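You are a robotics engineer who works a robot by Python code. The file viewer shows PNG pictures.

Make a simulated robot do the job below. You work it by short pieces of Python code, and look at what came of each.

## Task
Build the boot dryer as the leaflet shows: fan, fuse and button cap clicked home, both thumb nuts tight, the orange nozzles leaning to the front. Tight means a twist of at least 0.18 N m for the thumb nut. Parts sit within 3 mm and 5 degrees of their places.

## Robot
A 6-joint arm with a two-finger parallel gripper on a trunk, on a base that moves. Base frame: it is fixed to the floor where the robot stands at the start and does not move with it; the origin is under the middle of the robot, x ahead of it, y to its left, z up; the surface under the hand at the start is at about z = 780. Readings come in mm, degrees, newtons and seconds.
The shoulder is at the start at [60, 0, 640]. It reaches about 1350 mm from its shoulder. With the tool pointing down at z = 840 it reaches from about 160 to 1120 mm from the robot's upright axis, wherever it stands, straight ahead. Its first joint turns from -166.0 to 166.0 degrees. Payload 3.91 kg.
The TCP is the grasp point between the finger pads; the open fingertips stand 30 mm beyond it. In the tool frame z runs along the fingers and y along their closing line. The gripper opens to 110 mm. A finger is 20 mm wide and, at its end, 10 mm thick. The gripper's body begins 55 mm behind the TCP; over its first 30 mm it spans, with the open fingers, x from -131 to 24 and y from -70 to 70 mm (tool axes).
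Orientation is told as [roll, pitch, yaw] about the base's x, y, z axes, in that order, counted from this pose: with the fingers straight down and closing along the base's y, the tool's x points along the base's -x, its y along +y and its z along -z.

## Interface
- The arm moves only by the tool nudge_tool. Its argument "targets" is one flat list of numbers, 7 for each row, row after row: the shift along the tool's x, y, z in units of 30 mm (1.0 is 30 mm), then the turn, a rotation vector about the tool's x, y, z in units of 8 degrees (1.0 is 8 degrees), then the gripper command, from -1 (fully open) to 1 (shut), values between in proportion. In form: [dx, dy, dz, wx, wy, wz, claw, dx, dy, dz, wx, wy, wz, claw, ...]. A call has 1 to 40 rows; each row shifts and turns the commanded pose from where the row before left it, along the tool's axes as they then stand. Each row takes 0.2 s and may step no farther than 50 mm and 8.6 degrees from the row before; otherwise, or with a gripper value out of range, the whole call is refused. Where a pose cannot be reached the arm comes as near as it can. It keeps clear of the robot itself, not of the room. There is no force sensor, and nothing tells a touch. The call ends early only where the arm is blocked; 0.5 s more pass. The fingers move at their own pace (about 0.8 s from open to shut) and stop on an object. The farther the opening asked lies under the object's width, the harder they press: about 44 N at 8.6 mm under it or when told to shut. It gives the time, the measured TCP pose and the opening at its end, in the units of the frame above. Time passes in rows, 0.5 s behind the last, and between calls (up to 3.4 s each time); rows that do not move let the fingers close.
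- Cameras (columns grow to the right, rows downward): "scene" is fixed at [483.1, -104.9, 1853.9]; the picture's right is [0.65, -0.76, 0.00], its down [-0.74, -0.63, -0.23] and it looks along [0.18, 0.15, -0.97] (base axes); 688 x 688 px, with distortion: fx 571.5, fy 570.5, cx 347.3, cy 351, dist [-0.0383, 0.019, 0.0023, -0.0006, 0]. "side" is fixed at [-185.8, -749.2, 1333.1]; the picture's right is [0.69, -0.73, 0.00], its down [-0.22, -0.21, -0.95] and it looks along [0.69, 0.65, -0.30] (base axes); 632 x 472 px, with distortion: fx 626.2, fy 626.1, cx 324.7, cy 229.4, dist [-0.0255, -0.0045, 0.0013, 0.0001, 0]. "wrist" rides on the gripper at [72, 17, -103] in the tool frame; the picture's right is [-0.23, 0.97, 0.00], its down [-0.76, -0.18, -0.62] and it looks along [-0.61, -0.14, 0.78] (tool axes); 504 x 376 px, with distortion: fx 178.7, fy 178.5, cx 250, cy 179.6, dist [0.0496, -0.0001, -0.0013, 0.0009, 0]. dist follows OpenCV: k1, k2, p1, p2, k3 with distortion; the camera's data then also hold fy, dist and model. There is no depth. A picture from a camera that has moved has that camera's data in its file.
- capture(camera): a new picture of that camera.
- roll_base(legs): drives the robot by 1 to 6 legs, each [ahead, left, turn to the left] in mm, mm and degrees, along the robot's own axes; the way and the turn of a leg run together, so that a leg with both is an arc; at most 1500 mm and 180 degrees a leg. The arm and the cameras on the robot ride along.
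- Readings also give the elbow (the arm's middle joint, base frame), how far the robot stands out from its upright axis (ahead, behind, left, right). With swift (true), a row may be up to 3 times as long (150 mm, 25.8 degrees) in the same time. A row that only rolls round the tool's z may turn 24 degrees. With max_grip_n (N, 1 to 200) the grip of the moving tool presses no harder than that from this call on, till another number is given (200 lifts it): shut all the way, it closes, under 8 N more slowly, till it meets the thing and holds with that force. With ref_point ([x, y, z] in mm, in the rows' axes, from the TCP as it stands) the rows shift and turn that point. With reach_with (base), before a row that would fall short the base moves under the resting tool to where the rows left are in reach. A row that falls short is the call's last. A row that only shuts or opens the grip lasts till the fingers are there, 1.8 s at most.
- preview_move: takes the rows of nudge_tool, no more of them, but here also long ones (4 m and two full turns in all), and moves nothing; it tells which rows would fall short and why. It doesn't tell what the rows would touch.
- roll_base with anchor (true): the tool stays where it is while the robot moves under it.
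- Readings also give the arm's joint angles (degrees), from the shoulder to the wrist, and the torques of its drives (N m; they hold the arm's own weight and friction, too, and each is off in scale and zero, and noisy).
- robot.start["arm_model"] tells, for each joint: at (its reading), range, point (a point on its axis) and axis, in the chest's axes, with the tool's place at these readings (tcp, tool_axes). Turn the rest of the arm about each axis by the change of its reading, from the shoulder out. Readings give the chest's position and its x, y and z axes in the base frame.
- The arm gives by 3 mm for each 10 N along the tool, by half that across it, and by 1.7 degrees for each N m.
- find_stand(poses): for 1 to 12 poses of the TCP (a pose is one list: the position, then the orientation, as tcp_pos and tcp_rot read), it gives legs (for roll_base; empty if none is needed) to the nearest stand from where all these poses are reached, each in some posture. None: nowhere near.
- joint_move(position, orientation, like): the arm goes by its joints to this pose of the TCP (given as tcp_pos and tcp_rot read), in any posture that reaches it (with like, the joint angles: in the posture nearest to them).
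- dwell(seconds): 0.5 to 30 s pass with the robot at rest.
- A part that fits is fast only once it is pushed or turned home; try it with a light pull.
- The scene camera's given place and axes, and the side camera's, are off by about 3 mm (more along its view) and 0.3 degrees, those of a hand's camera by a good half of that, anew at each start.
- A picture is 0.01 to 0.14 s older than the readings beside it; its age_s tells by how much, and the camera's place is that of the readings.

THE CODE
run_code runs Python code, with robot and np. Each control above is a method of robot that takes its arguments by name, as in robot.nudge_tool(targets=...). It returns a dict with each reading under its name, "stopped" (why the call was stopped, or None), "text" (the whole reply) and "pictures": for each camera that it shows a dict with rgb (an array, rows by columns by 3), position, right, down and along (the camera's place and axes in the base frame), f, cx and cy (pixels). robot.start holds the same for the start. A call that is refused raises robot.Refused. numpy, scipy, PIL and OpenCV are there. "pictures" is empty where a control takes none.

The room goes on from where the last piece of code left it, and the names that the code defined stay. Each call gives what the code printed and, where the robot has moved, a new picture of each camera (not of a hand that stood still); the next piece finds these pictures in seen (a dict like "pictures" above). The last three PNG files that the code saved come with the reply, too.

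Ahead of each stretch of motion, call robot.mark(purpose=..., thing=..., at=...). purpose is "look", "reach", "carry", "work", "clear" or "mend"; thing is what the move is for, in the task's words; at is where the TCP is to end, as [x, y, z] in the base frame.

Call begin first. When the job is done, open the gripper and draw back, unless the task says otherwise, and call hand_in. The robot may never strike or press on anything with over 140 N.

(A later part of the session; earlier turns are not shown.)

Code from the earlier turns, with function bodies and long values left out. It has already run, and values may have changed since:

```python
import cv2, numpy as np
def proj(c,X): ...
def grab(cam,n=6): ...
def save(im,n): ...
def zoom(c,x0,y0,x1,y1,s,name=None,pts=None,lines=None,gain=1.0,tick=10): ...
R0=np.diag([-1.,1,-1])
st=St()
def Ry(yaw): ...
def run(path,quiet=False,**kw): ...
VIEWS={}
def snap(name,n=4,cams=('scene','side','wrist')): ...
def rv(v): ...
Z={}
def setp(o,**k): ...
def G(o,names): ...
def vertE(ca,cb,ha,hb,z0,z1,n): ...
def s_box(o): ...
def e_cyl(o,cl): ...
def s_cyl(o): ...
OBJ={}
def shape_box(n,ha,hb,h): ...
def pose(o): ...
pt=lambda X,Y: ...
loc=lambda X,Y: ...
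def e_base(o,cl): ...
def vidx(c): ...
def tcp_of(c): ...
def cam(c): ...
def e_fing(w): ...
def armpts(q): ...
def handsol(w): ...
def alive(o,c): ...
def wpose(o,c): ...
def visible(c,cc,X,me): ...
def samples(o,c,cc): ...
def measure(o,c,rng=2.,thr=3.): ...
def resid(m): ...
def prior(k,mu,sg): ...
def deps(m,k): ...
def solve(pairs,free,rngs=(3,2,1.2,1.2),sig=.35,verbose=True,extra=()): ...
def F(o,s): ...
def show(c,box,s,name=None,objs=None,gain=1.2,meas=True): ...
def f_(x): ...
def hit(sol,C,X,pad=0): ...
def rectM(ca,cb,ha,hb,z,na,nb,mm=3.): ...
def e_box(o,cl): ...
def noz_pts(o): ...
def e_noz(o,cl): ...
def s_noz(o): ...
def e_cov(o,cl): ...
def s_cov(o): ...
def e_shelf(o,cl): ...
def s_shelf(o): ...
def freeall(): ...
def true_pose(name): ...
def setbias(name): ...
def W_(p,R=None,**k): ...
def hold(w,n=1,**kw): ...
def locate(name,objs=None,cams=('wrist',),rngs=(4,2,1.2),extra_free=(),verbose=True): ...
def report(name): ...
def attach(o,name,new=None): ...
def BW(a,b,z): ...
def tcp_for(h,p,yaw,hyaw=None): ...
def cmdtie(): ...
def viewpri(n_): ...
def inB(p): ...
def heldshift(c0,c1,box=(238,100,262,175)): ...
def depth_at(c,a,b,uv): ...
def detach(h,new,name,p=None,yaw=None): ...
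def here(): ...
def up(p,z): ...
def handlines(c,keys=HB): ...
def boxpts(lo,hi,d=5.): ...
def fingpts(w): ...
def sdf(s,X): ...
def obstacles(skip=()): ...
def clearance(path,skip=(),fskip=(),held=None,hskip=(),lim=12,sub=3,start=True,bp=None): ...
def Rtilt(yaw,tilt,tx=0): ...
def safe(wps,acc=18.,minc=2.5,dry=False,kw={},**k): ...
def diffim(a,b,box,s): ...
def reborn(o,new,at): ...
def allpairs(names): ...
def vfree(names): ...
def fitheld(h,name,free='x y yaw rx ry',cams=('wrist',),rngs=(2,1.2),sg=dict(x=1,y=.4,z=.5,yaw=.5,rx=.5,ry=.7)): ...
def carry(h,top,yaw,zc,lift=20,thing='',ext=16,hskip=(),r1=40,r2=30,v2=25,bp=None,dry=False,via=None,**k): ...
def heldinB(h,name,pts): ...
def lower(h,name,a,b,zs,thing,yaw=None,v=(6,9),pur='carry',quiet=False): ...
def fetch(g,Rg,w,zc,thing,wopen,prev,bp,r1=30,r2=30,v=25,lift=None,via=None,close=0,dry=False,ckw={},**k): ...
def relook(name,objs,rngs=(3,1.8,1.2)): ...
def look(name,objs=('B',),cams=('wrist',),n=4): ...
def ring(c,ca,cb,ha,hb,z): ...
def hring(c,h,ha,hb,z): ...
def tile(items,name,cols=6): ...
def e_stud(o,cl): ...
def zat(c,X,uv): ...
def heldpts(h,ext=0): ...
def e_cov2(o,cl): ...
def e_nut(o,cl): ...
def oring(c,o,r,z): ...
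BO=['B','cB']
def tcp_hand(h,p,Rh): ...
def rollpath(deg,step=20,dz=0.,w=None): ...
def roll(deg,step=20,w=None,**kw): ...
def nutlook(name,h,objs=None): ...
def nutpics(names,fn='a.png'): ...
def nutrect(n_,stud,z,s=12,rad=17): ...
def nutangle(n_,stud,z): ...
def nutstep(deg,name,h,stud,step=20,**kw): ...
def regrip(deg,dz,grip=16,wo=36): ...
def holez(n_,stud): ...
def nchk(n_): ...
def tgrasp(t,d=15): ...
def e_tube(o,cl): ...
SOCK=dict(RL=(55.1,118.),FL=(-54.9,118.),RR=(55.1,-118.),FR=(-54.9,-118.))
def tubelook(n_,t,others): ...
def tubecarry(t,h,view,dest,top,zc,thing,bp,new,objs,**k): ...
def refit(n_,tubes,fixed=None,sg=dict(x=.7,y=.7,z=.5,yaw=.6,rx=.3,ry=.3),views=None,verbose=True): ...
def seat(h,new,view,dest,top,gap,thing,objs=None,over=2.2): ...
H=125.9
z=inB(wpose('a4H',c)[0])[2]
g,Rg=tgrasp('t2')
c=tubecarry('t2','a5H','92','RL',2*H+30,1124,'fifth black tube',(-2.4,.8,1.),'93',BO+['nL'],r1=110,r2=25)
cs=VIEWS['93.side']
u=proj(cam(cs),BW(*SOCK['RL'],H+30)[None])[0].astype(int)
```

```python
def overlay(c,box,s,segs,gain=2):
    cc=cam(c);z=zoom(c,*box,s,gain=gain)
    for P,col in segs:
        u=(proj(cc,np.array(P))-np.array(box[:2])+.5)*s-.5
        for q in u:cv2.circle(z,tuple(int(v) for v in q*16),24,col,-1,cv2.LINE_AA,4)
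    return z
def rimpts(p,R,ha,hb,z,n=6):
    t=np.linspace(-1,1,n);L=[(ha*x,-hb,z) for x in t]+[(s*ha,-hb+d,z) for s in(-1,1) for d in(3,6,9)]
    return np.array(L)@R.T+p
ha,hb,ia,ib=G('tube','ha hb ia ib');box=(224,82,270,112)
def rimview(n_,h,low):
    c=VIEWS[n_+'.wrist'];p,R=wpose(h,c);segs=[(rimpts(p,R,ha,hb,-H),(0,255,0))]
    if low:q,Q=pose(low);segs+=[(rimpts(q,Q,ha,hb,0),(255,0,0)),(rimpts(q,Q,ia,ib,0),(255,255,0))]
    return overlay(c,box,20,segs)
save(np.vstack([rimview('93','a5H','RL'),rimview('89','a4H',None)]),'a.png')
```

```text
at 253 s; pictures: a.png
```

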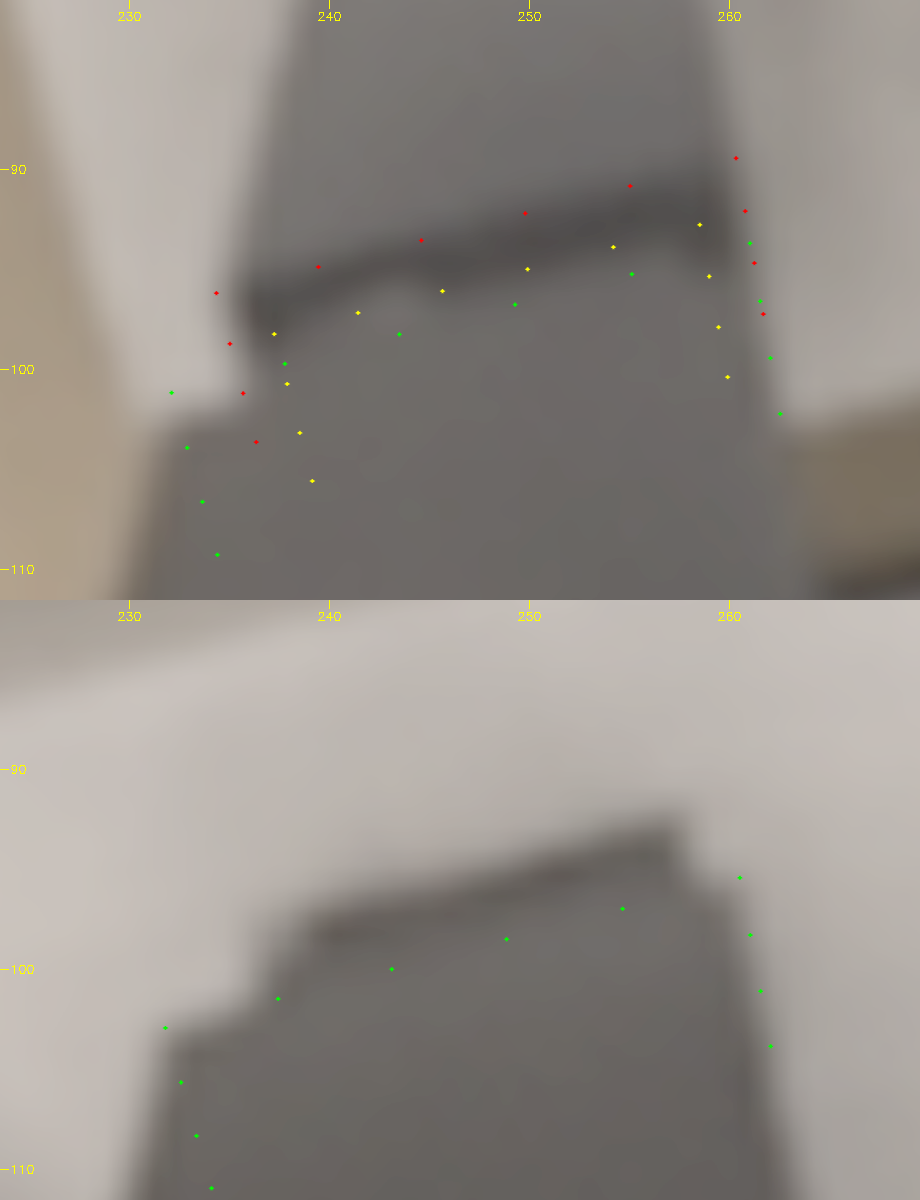

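```python
setp('a5H',ry=-.5);heldinB('a5H','93',[(0,0,0),(0,0,-H),(0,0,-H-24)])
lower('a5H','93',55.2,118.05,[2*H+25.5,2*H+14],'fifth black tube',v=(5,6))
c=look('94',BO+['nL','FL']);heldinB('a5H','94',[(0,0,0),(0,0,-H)])
save(np.vstack([rimview('93','a5H','RL'),rimview('94','a5H','RL')]),'a.png')
```

```text
a5H in base: [[54.98, 116.69, 280.0], [56.28, 116.18, 154.1], [56.52, 116.08, 130.11]] rot [-0.24 -0.59  0.18]
bias [-2.27  0.58 -0.45] [ 0.02 -0.03 -0.1 ]
t 254.2 rows 3 tcp [822.1, 377.5, 1092.1] [0.3, -0.2, 71.0] w 33.0 err [-1.3 -0.2 -0.2] [-0.11 -0.2  -0.02] tq [-0.01, -64.63, -0.1, -15.44, 0.22, -0.12, 0.02] 
94 true [ 822.01  377.78 1092.76] [ 0.39 -0.24 71.04] inB [ 56.47 118.49 251.26] true-cmd [-1.43  0.09  0.49] true-read [-0.1  0.3  0.7] n 113 res 0.29
a5H in base: [[56.12, 117.87, 266.74], [56.36, 117.81, 140.84]] rot [-0.03 -0.11  0.13]
at 254 s; pictures: scene, wrist, side, a.png
```

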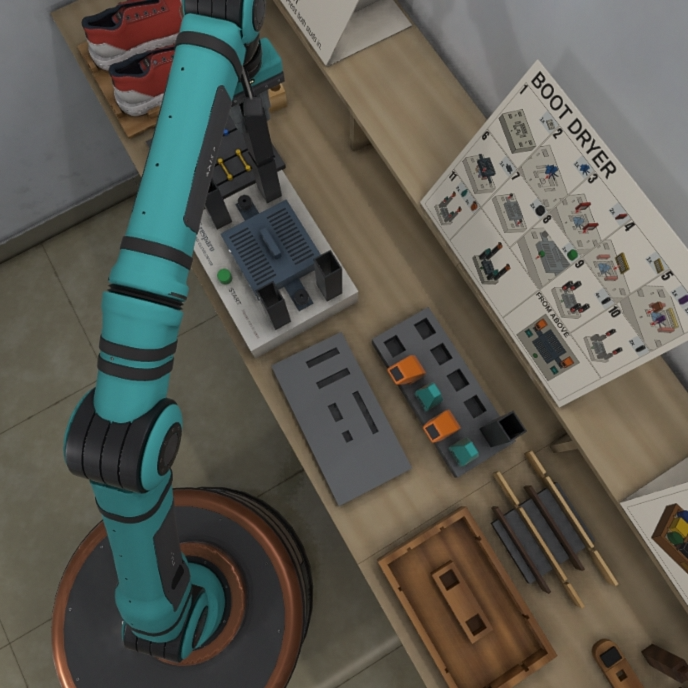

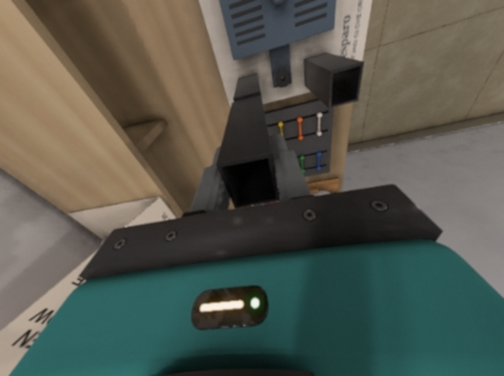

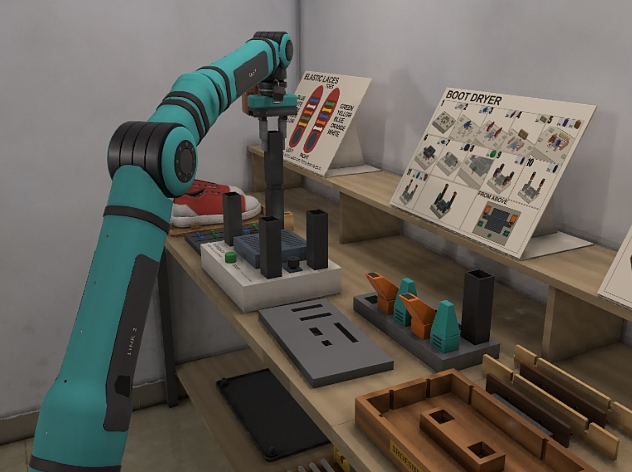

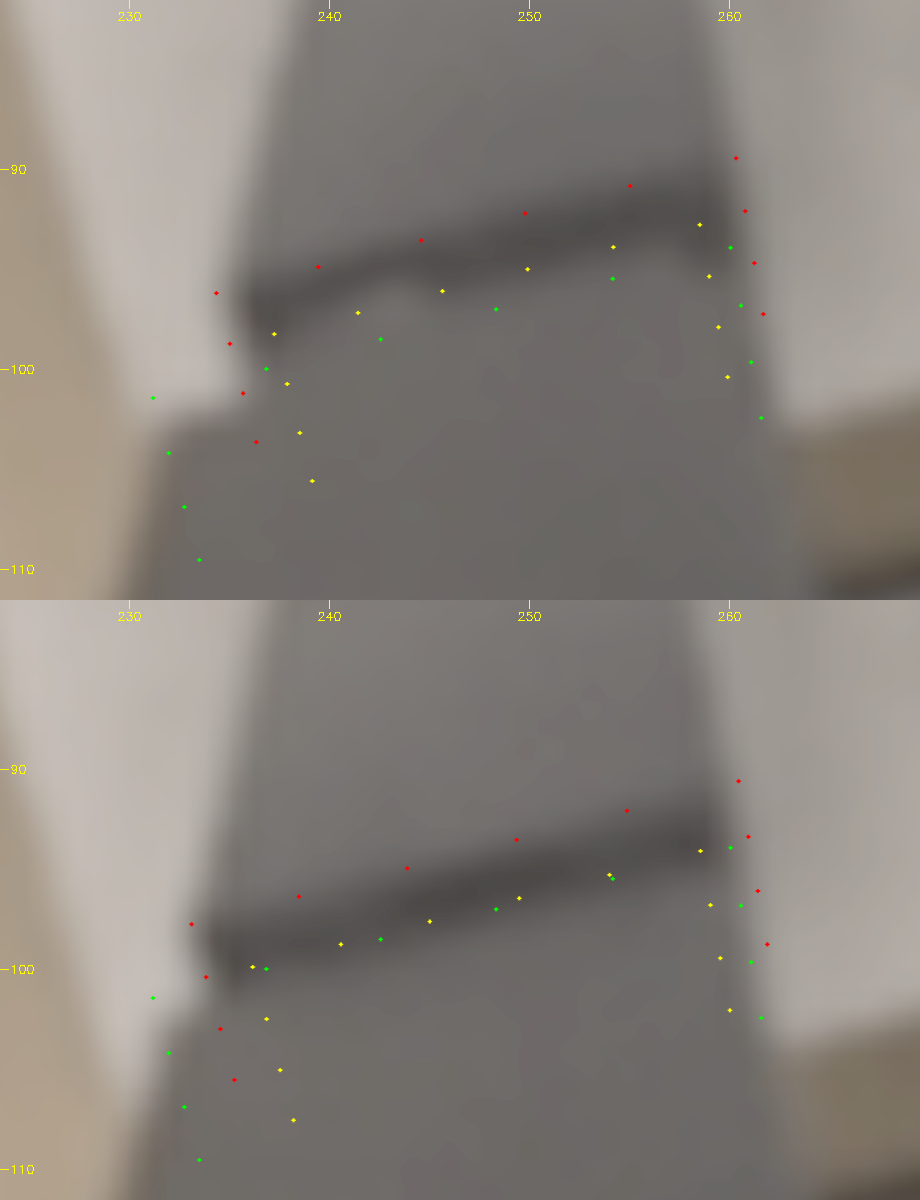

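```python
setp('a5H',ry=-.01,rx=.2);heldinB('a5H','94',[(0,0,0),(0,0,-H)])
z=inB(wpose('a5H',c)[0])[2]
c=seat('a5H','RL2','95','RL',2*H,z-2*H,'fifth black tube',objs=BO+['nL','FL'],over=2.4)
cs=grab('side',4);snap('95',cams=('side',));cs=VIEWS['95.side'];u=proj(cam(cs),BW(*SOCK['RL'],H+30)[None])[0].astype(int);show(cs,np.array([u[0]-45,u[1]-60,u[0]+45,u[1]+30]),10,'b.png',gain=1.5,objs=['sh']);
```

```text
a5H in base: [[56.12, 117.87, 266.74], [55.28, 118.84, 140.85]] rot [0.44 0.38 0.13]
t 255.5 rows 4 tcp [821.0, 378.5, 1077.0] [0.6, -0.1, 71.0] w 33.0 err [-2.4  0.8  2.1] [-0.11  0.12 -0.02] tq [0.66, -62.21, -0.47, -13.45, 0.14, -0.61, -0.02] 
95 true [ 821.77  377.9  1077.05] [ 0.42 -0.15 71.05] inB [ 56.2  118.54 235.56] true-cmd [-1.67  0.22  2.12] true-read [ 0.8 -0.6  0.1] n 108 res 0.23
a5H in base: [[55.87, 117.93, 251.03], [54.96, 118.71, 125.14]] rot [0.35 0.41 0.13]
at 255 s; pictures: scene, wrist, side, b.png
```

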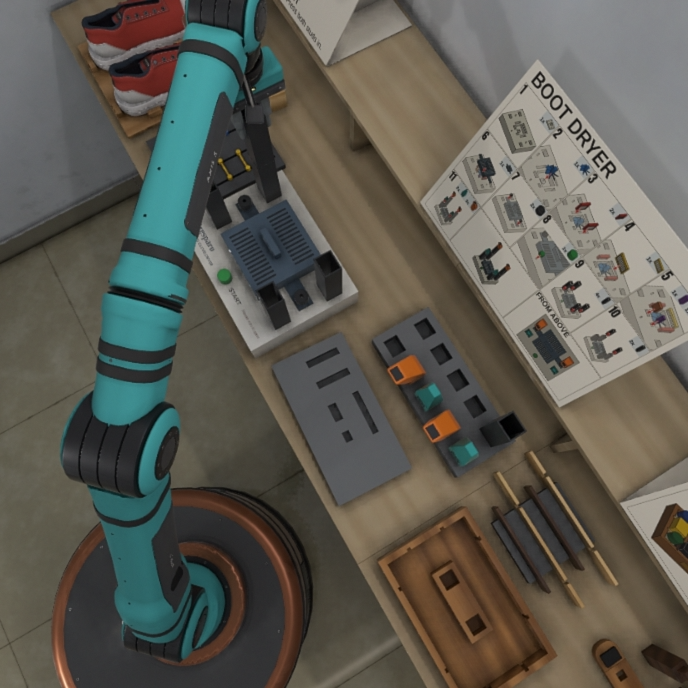

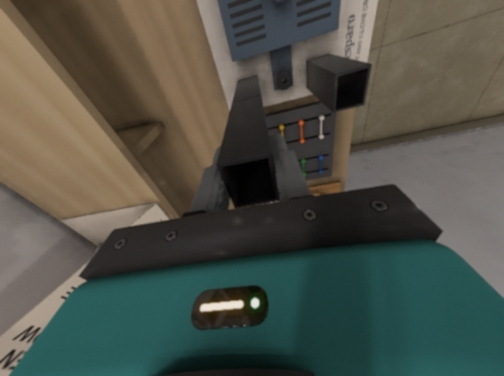

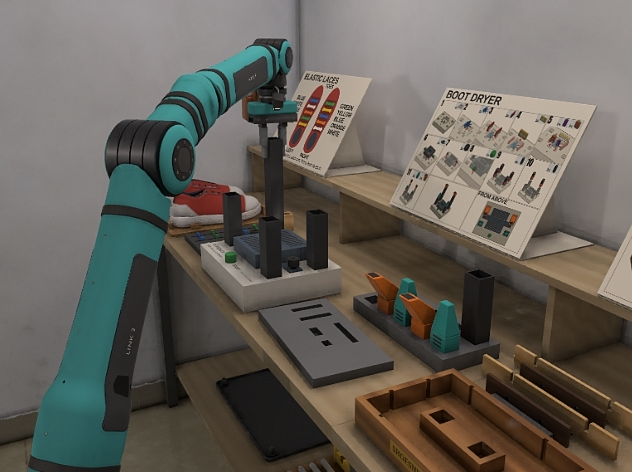

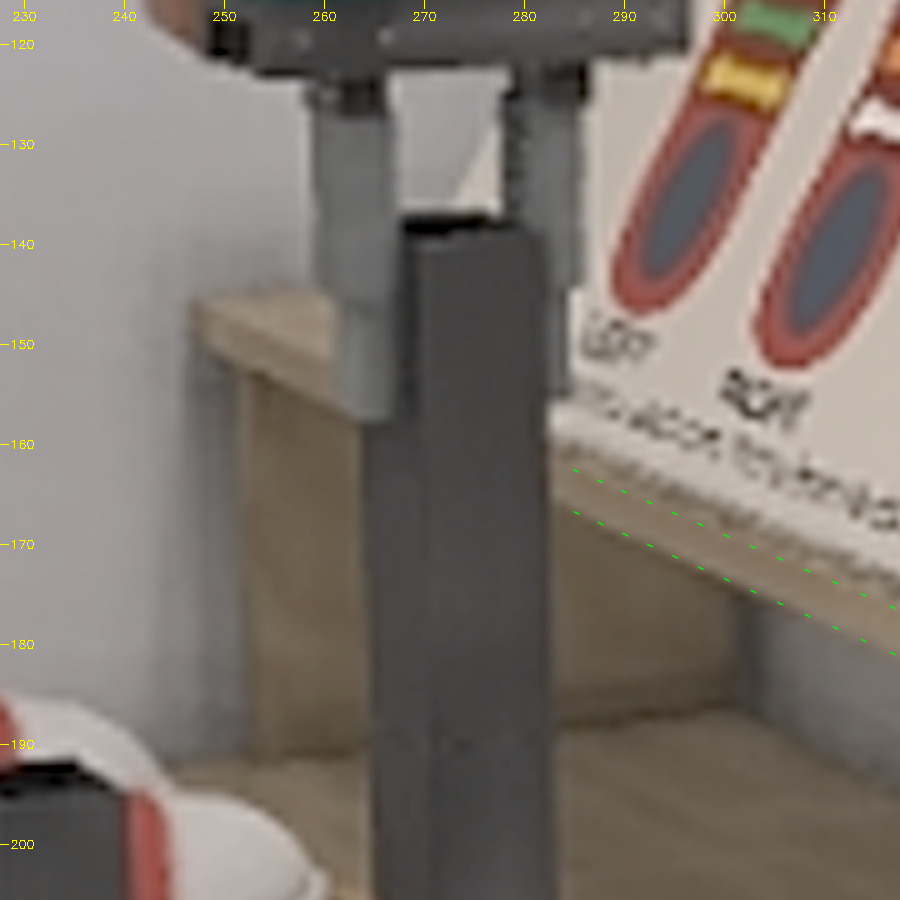

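```python
detach('a5H','RL2','95',p=BW(*SOCK['RL'],2*H),yaw=Z['B.yaw'])
st.bp=np.array([-1.7,.2,0.]);st.bR=rv((-.05,.1,-.05))
setp('t1',yaw=-19.4,z=936.2)
g,Rg=tgrasp('t1')
fetch(g,Rg,48,1136,'sixth black tube',48,'fifth black tube',(-4.4,-.9,.2),r1=20,r2=150,close=None)
c=tubelook('96','t1',['g1','o1'])
show(c,np.array([100,0,400,240]),4,'a.png',gain=1.6);
```

```text
clear {('fing', 'RL2'): (6.0, 0), ('fing', 't1'): (7.4, 23)} 24
t 262.1 rows 24 tcp [732.0, -245.6, 920.0] [0.1, -0.3, 70.4] w 48.1 err [-5.3  1.7 -1. ] [ 0.27  0.09 -0.25] tq [1.67, -46.4, -0.04, -15.7, 0.33, -0.11, 0.03] 
96 true [ 731.53 -245.57  921.35] [ 0.14 -0.27 70.41] inB [ 175.01 -500.14   79.85] true-cmd [-5.8   1.71  0.35] true-read [-0.5  0.   1.3] n 138 res 0.36
{'96.wrist': (137, 0.29)}
v96 x=-0.55(0.11) y=0.22(0.16) z=1.26(0.27) rx=-0.04(0.05) ry=0.05(0.07) rz=0.03(0.04)
t1 x=732.82(0.16) y=-247.80(0.20) z=935.99(0.31) yaw=-19.65(0.19) rx=0.09(0.16) ry=-0.24(0.11)
tube in hand [-1.76 -2.08 14.74] true-cmd [-5.88  1.91  0.26]
bias [-5.88  1.91  0.26] [ 0.23  0.14 -0.22]
at 262 s; pictures: scene, wrist, side, a.png
```

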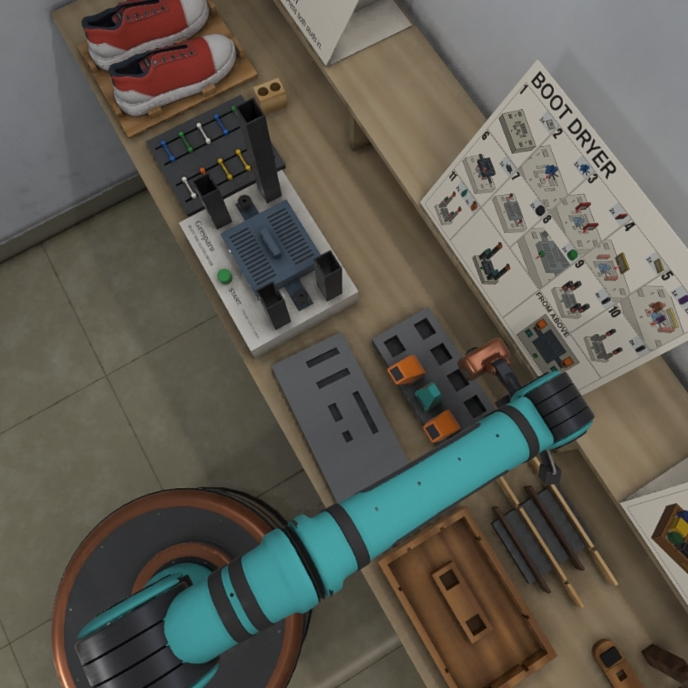

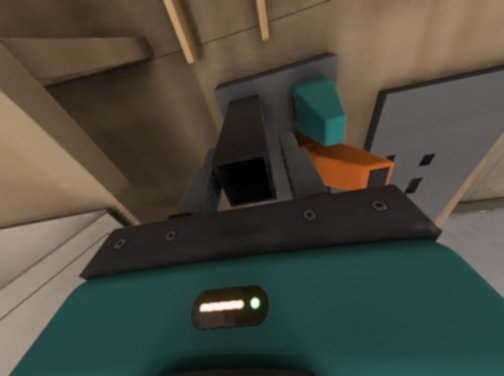

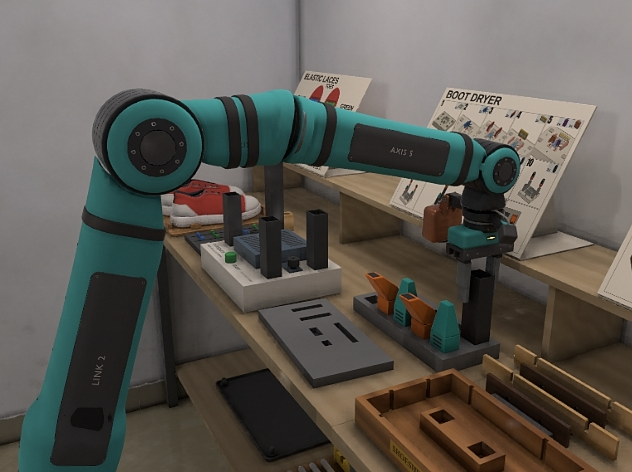

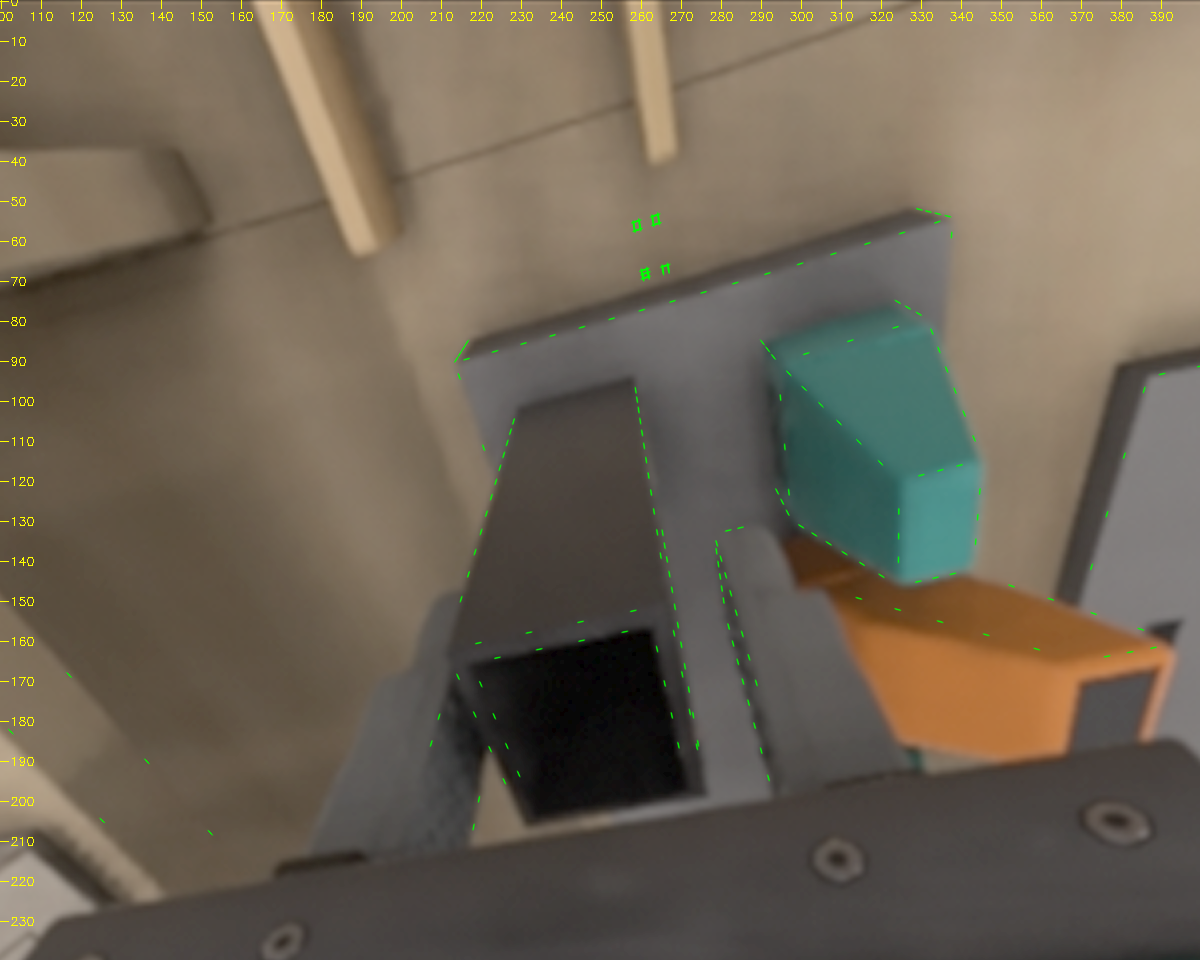

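```python
av=np.array([np.cos(np.radians(-19.4)),np.sin(np.radians(-19.4)),0])
run([(st.p+1.6*av,st.R.copy(),0)],quiet=True);print(st.last['width'])
h='a6H';attach('t1','96',h);setp(h,y=0.35,rx=0,yaw=-89.95)
carry(h,BW(*SOCK['RR'],2*H+31),Z['B.yaw'],1124,lift=25,thing='sixth black tube',ext=24,hskip=('T2',),bp=np.array([-2.9,1.3,0.]),r1=110,r2=22)
print(st.last['width'])
c=look('97',BO+['nR'],cams=('wrist','side'))
def e_tube2(o,cl):
    E=e_tube(o,cl);ha,hb,h_=G('tube','ha hb h')
    E=vertE(0,0,ha,hb,-h_,0,12)+rectM(0,0,Z['tube.ia'],Z['tube.ib'],0,4,5,4)+rectM(0,0,ha,hb,0,4,5,5)
    return E
OBJ[h]=(e_tube2,s_box)
fitheld(h,'97','x y z yaw rx ry',sg=dict(x=1,y=.3,z=.5,yaw=.4,rx=.3,ry=.6))
refit('97',['RR','FR'],fixed=BO+['nR']);heldinB(h,'97',[(0,0,0),(0,0,-H),(0,0,-H-24)])
save(np.vstack([rimview('97',h,'RR'),rimview('93','a5H','RL')]),'a.png')
cs=VIEWS['97.side'];u=proj(cam(cs),BW(*SOCK['RR'],H+30)[None])[0].astype(int);show(cs,np.array([u[0]-45,u[1]-60,u[0]+45,u[1]+30]),10,'b.png',gain=1.5);
```

```text
33.3
a6H in hand [-1.76 -2.08 14.74] -90.09 [-0.16 -0.37 -0.  ]
clear {('held', 'RR'): (6.9, 15), ('held', 'table'): (8.2, 0)}
t 267.2 rows 16 tcp [746.3, 156.2, 1109.5] [0.2, 0.0, 71.1] w 33.3 err [-0.7  1.2 -0. ] [ 0.18 -0.02  0.04] tq [1.77, -45.73, 0.98, -15.16, 0.22, -0.34, 0.1] 
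33.3
97 true [ 745.62  156.55 1110.04] [ 0.23  0.09 71.09] inB [  56.7  -115.55  268.54] true-cmd [-1.41  1.51  0.49] true-read [-0.7  0.3  0.5] n 93 res 0.20
{'97.wrist': (33, 0.29)}
a6H x=-2.29(0.21) y=0.39(0.13) z=14.96(0.38) yaw=-90.07(0.34) rx=-0.44(0.22) ry=0.03(0.15)
{'97.wrist': (172, 0.18)}
v97 x=-0.52(0.45) y=0.23(0.48) z=0.42(0.51) rx=-0.05(0.10) ry=0.08(0.10) rz=0.01(0.07)
RR x=743.38(0.37) y=154.97(0.38) z=967.39(0.50) yaw=-19.07(0.57) rx=0.07(0.25) ry=-0.01(0.13)
FR x=638.74(0.30) y=191.45(0.32) z=967.59(0.46) yaw=-19.42(0.52) rx=0.11(0.19) ry=0.11(0.23)
RR top [  55.1  -117.78  125.9 ] foot [  55.13 -117.62    0.  ] yaw 0.04
FR top [ -55.72 -117.56  126.1 ] foot [ -55.97 -117.33    0.2 ] yaw -0.31
tcp [  56.89 -115.61  268.43] true-cmd [-1.25  1.39  0.37]
a6H in base: [[56.57, -117.89, 283.39], [55.95, -119.03, 157.5], [55.83, -119.24, 133.5]] rot [-0.52  0.29  0.15]
at 267 s; pictures: scene, wrist, side, a.png, b.png
```

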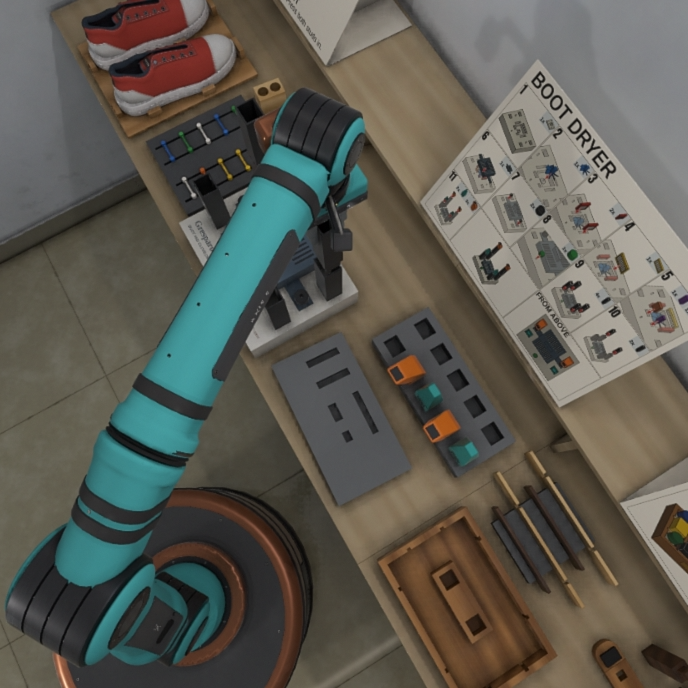

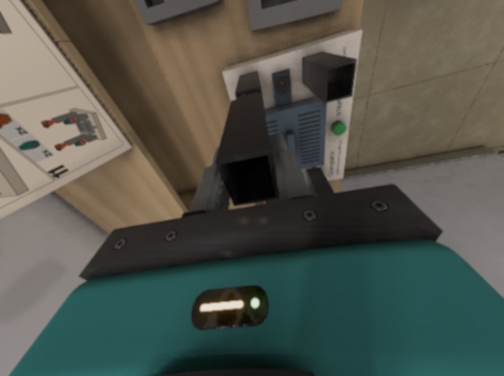

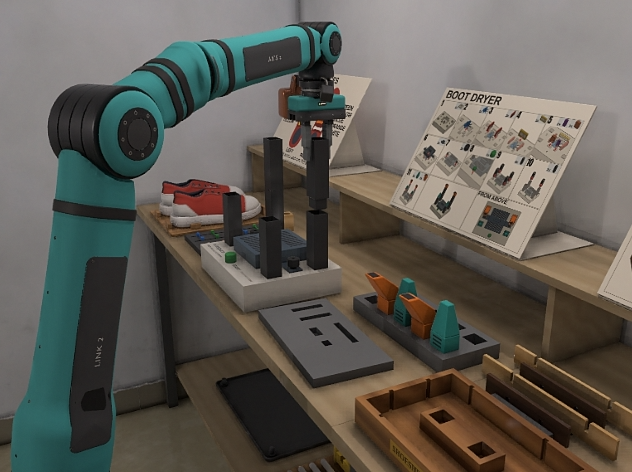

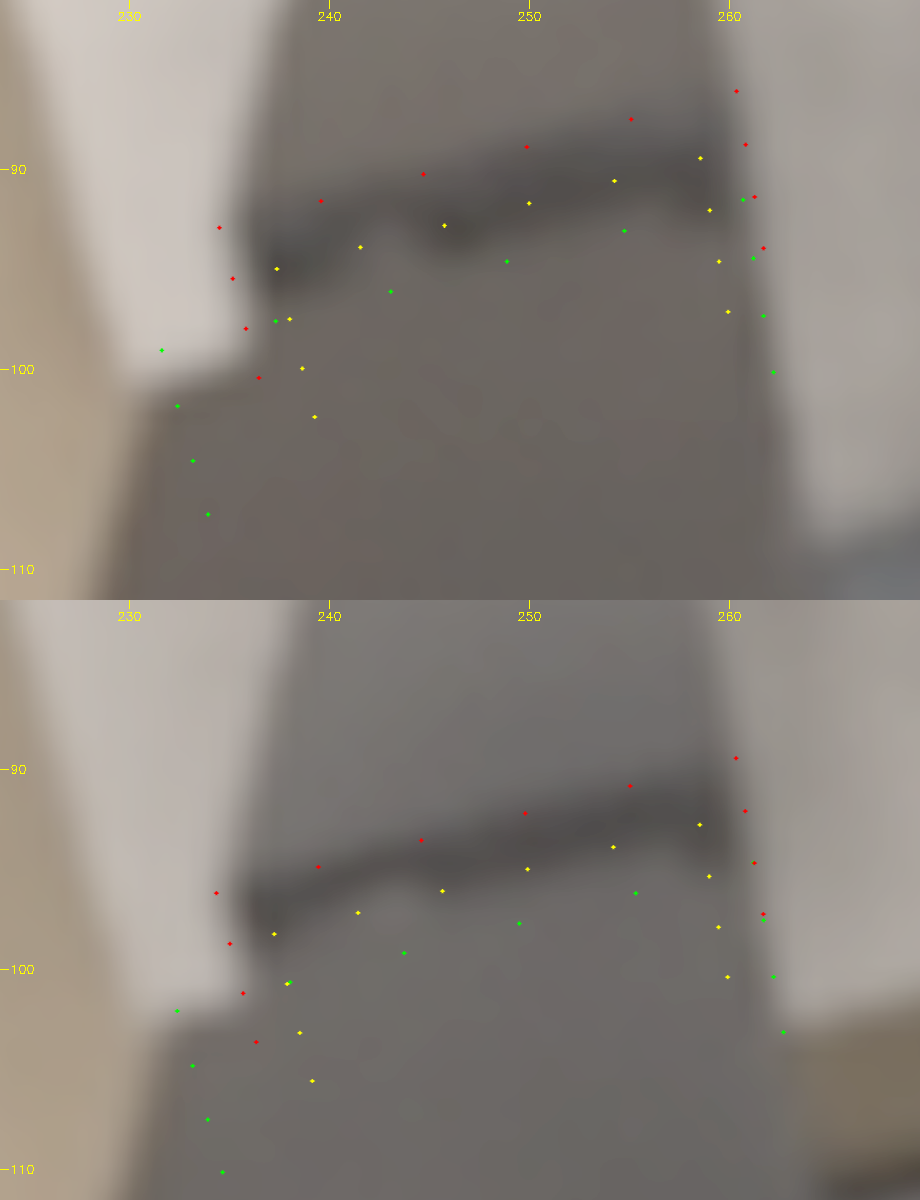

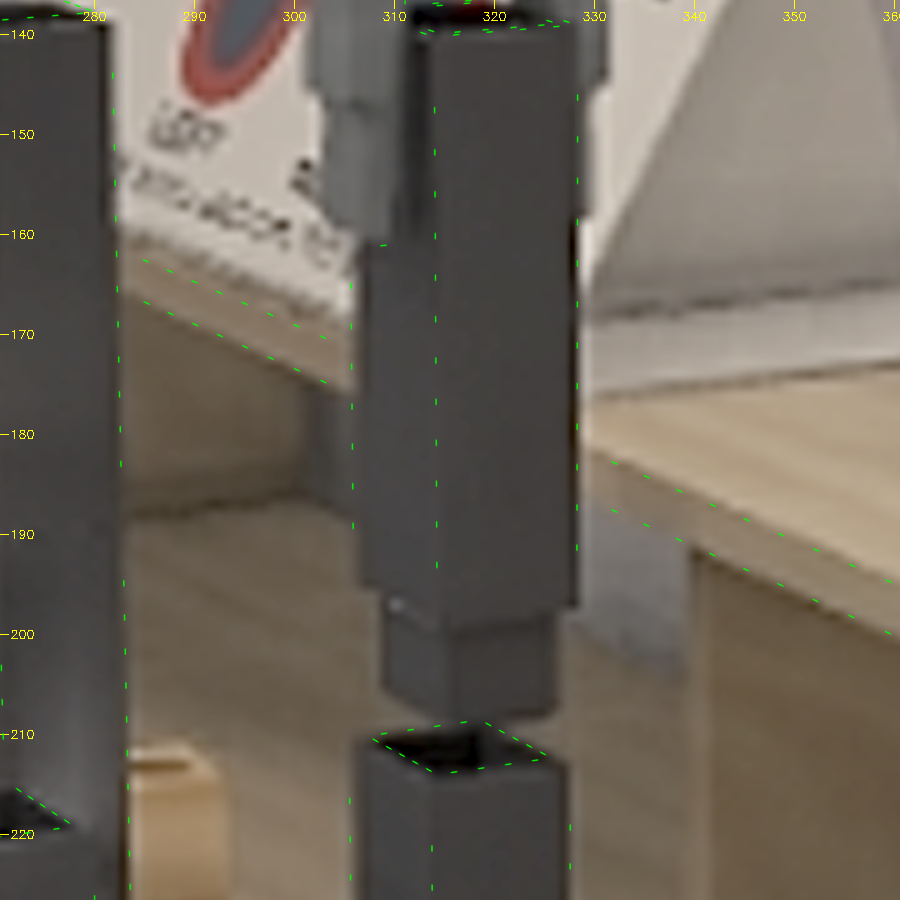

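```python
setp(h,rx=.22,ry=-.1);heldinB(h,'97',[(0,0,0),(0,0,-H),(0,0,-H-24)])
lower(h,'97',55.1,-117.85,[2*H+26,2*H+14],'sixth black tube',v=(5,6))
c=look('98',BO+['nR','FR']);heldinB(h,'98',[(0,0,0),(0,0,-H)])
save(np.vstack([rimview('97',h,'RR'),rimview('98',h,'RR')]),'a.png')
```

```text
a6H in base: [[56.57, -117.89, 283.39], [56.23, -117.57, 157.49], [56.17, -117.51, 133.49]] rot [0.15 0.16 0.15]
bias [-1.25  1.39  0.37] [0.12 0.06 0.05]
t 268.4 rows 4 tcp [743.0, 156.3, 1093.7] [0.2, 0.1, 70.5] w 33.3 err [-2.7  0.8  1.7] [ 0.27  0.11 -0.41] tq [1.64, -44.96, -0.54, -15.64, 0.27, -0.28, 0.06] 
98 true [ 743.35  156.96 1093.85] [ 0.19  0.28 70.55] inB [  54.42 -115.91  252.35] true-cmd [-2.33  1.45  1.9 ] true-read [0.4 0.7 0.1] n 146 res 0.18
a6H in base: [[54.07, -118.12, 267.33], [53.87, -118.25, 141.43]] rot [-0.06  0.09 -0.41]
at 268 s; pictures: scene, wrist, side, a.png
```

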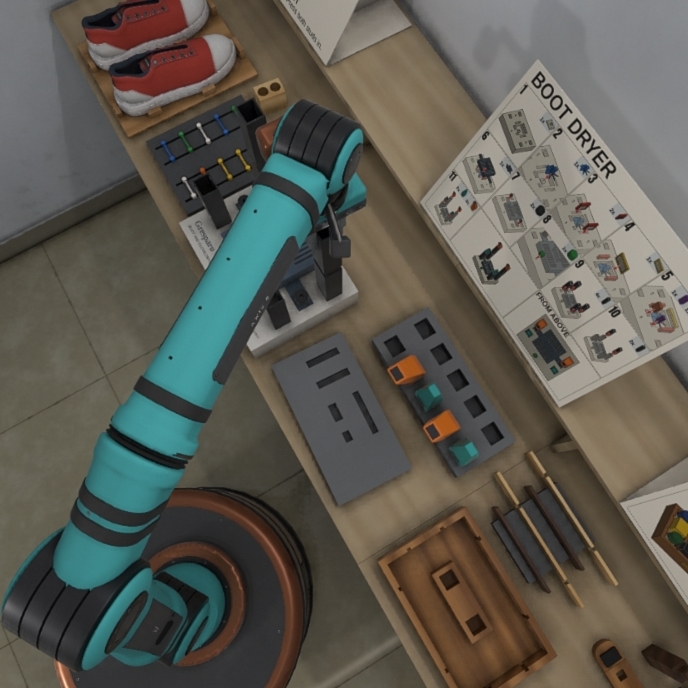

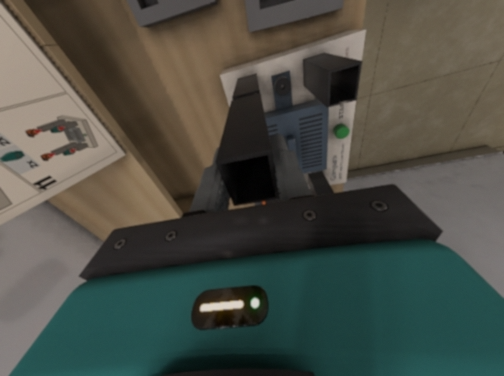

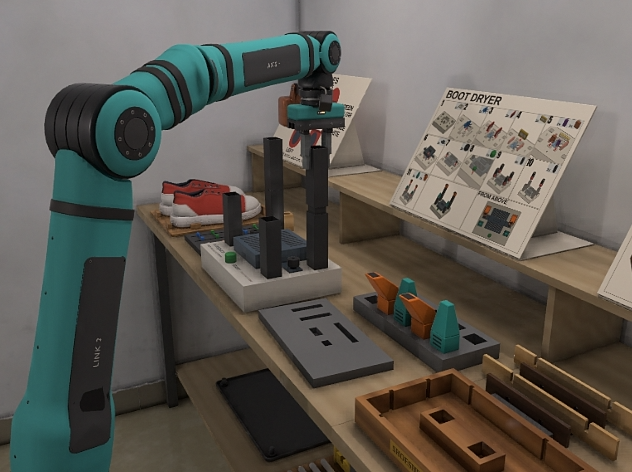

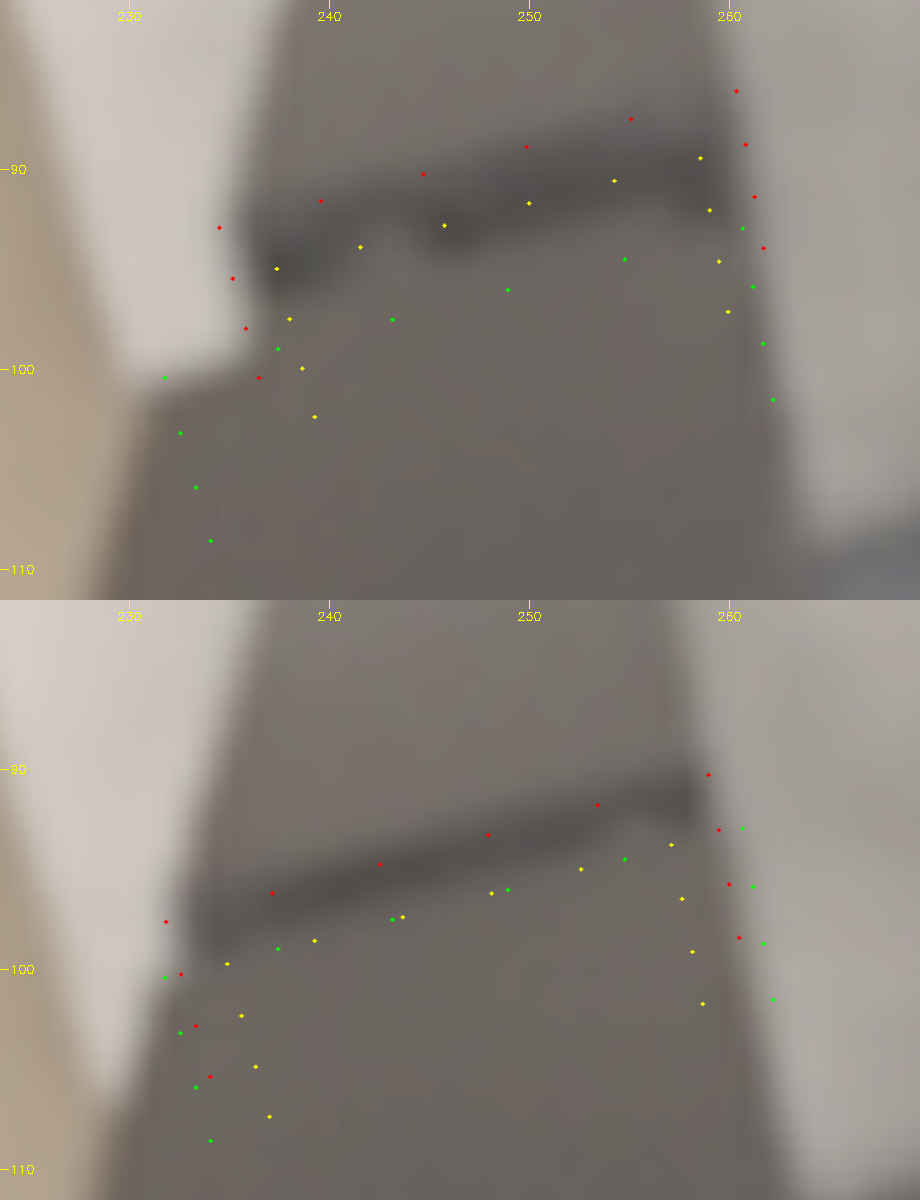

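```python
z=inB(wpose(h,c)[0])[2]
c=seat(h,'RR2','99','RR',2*H,z-2*H,'sixth black tube',objs=BO+['nR','FR'],over=2.0)
snap('99',cams=('side',));cs=VIEWS['99.side'];u=proj(cam(cs),BW(*SOCK['RR'],H+30)[None])[0].astype(int);show(cs,np.array([u[0]-60,u[1]-60,u[0]+40,u[1]+80]),7,'b.png',gain=1.5,objs=['sh']);
```

```text
t 269.7 rows 4 tcp [742.8, 156.0, 1076.4] [0.1, -0.3, 70.5] w 33.3 err [-2.9  0.5  2. ] [ 0.62 -0.11 -0.41] tq [1.97, -40.97, 0.0, -13.53, -0.05, 0.01, 0.17] 
99 true [ 742.6   156.45 1077.46] [ 0.1  -0.1  70.57] inB [  53.87 -116.63  235.97] true-cmd [-3.08  0.95  3.04] true-read [-0.2  0.5  1.1] n 137 res 0.26
a6H in base: [[53.49, -118.95, 250.93], [53.51, -118.25, 125.03]] rot [ 0.32 -0.01 -0.39]
at 270 s; pictures: scene, wrist, side, b.png
```

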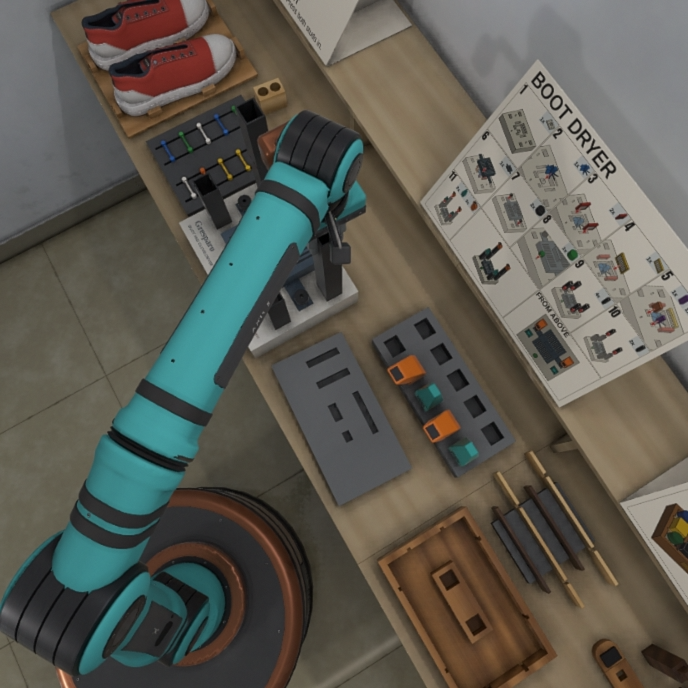

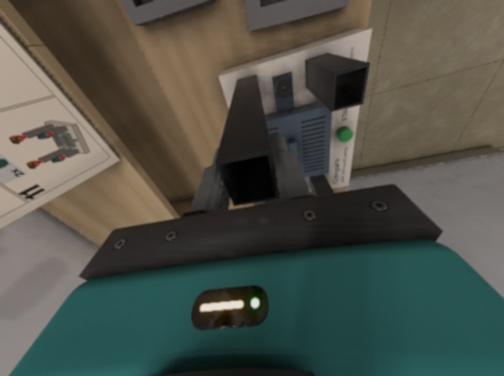

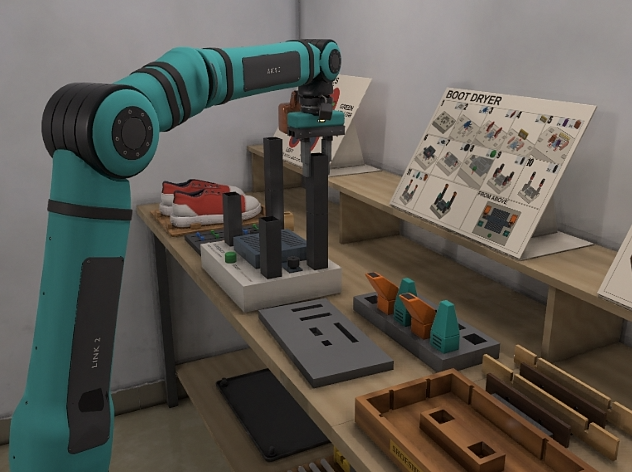

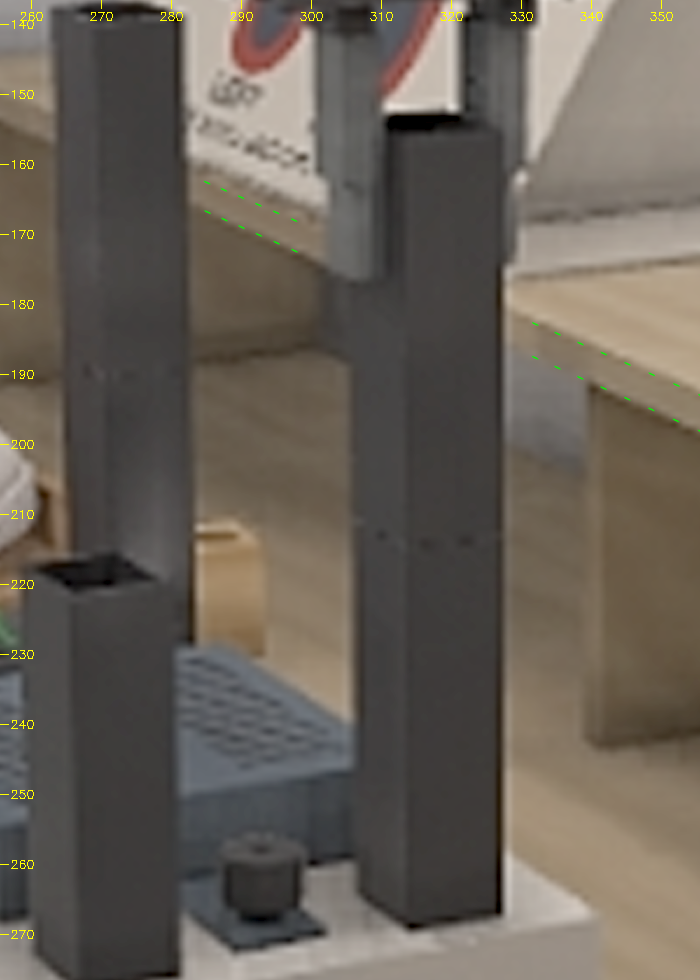

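```python
H=125.6;Z['tube.h']=H
detach(h,'RR2','99',p=BW(54.6,-118.2,2*H),yaw=Z['B.yaw'])
setp('RL2',z=Z['B.z']+2*H)
for t in('RL','FL','RR','FR'):setp(t,z=Z['B.z']+H)
OBJ['RR2']=(e_tube,s_box)
st.bp=np.array([-2.8,1.,1.]);st.bR=rv((.2,.1,-.2))
print({o:np.round(G(o,'x y z yaw'),2).tolist() for o in('g1','g2','o1','o2')})
# refine the nozzles from the close pictures taken at the tubes
vs=[VIEWS[n+'.wrist'] for n in('76','80','84','88','92','96')]
free=[]
for o in('g1','g2'):
    for a,s in dict(x=.7,y=.7,yaw=.5).items():prior(o+'.'+a,Z[o+'.'+a],s)
    free+=F(o,'x y yaw')
for a,s in dict(ha=.2,hb=.2,h1=1,h2=1,ta=.5,tb=.5).items():prior('teal.'+a,Z['teal.'+a],s)
solve([(o,c) for c in vs for o in('g1','g2')],free+F('teal','ha hb h1 h2 ta tb'),rngs=(2,1.5,1.2));
g=pose('g2')[0]+[0,0,42];Rg=Ry(Z['g2.yaw']+90)
path=fetch(g,Rg,48,1136,'first teal nozzle',48,'sixth black tube',(-4.4,.6,1.),r1=20,r2=150,close=None,dry=True)
```

```text
{'g1': [668.99, -225.98, 810.55, -18.33], 'g2': [706.74, -116.67, 810.55, -19.74], 'o1': [688.31, -171.32, 809.5, -19.14], 'o2': [725.86, -61.67, 811.08, -19.55]}
{'76.wrist': (3, 1.91), '84.wrist': (26, 0.57), '88.wrist': (35, 0.57), '92.wrist': (32, 0.4), '96.wrist': (36, 0.42)}
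g1 x=668.99(0.08) y=-225.88(0.11) yaw=-18.57(0.27)
g2 x=707.18(0.08) y=-116.54(0.11) yaw=-19.12(0.29)
teal ha=16.62(0.12) hb=20.37(0.12) h1=27.09(0.54) h2=84.85(0.23) ta=6.83(0.06) tb=10.98(0.06)
clear {('fing', 'RR2'): (5.6, 1), ('fing', 'g2'): (6.1, 17)} 19
at 270 s; pictures: none, as the robot has not moved
```

```python
setp('g1',yaw=-19.)
fetch(g,Rg,48,1136,'first teal nozzle',48,'sixth black tube',(-4.4,.6,1.),r1=20,r2=150,close=None)
c=look('100',['T1','T2','g2','g1'])
p,R=tcp_of(c);print('in hand',((R@R0).T@(pose('g2')[0]-p)).round(2))
show(c,np.array([100,0,400,240]),4,'a.png',gain=1.4);
```

```text
clear {('fing', 'RR2'): (5.6, 1), ('fing', 'g2'): (6.1, 17)} 19
t 275.3 rows 19 tcp [708.5, -116.1, 851.8] [0.1, 0.4, 71.1] w 48.2 err [-3.1  1.   0.3] [-0.15  0.32  0.01] tq [1.48, -40.4, 0.19, -14.99, 0.23, -0.11, 0.13] 
100 true [ 708.56 -116.15  851.49] [ 0.28  0.3  71.04] inB [ 110.94 -385.36   10.  ] true-cmd [-3.02  0.99 -0.05] true-read [ 0.1 -0.  -0.3] n 33 res 0.41
in hand [ -0.61   0.98 -40.96]
at 275 s; pictures: scene, wrist, side, a.png
```

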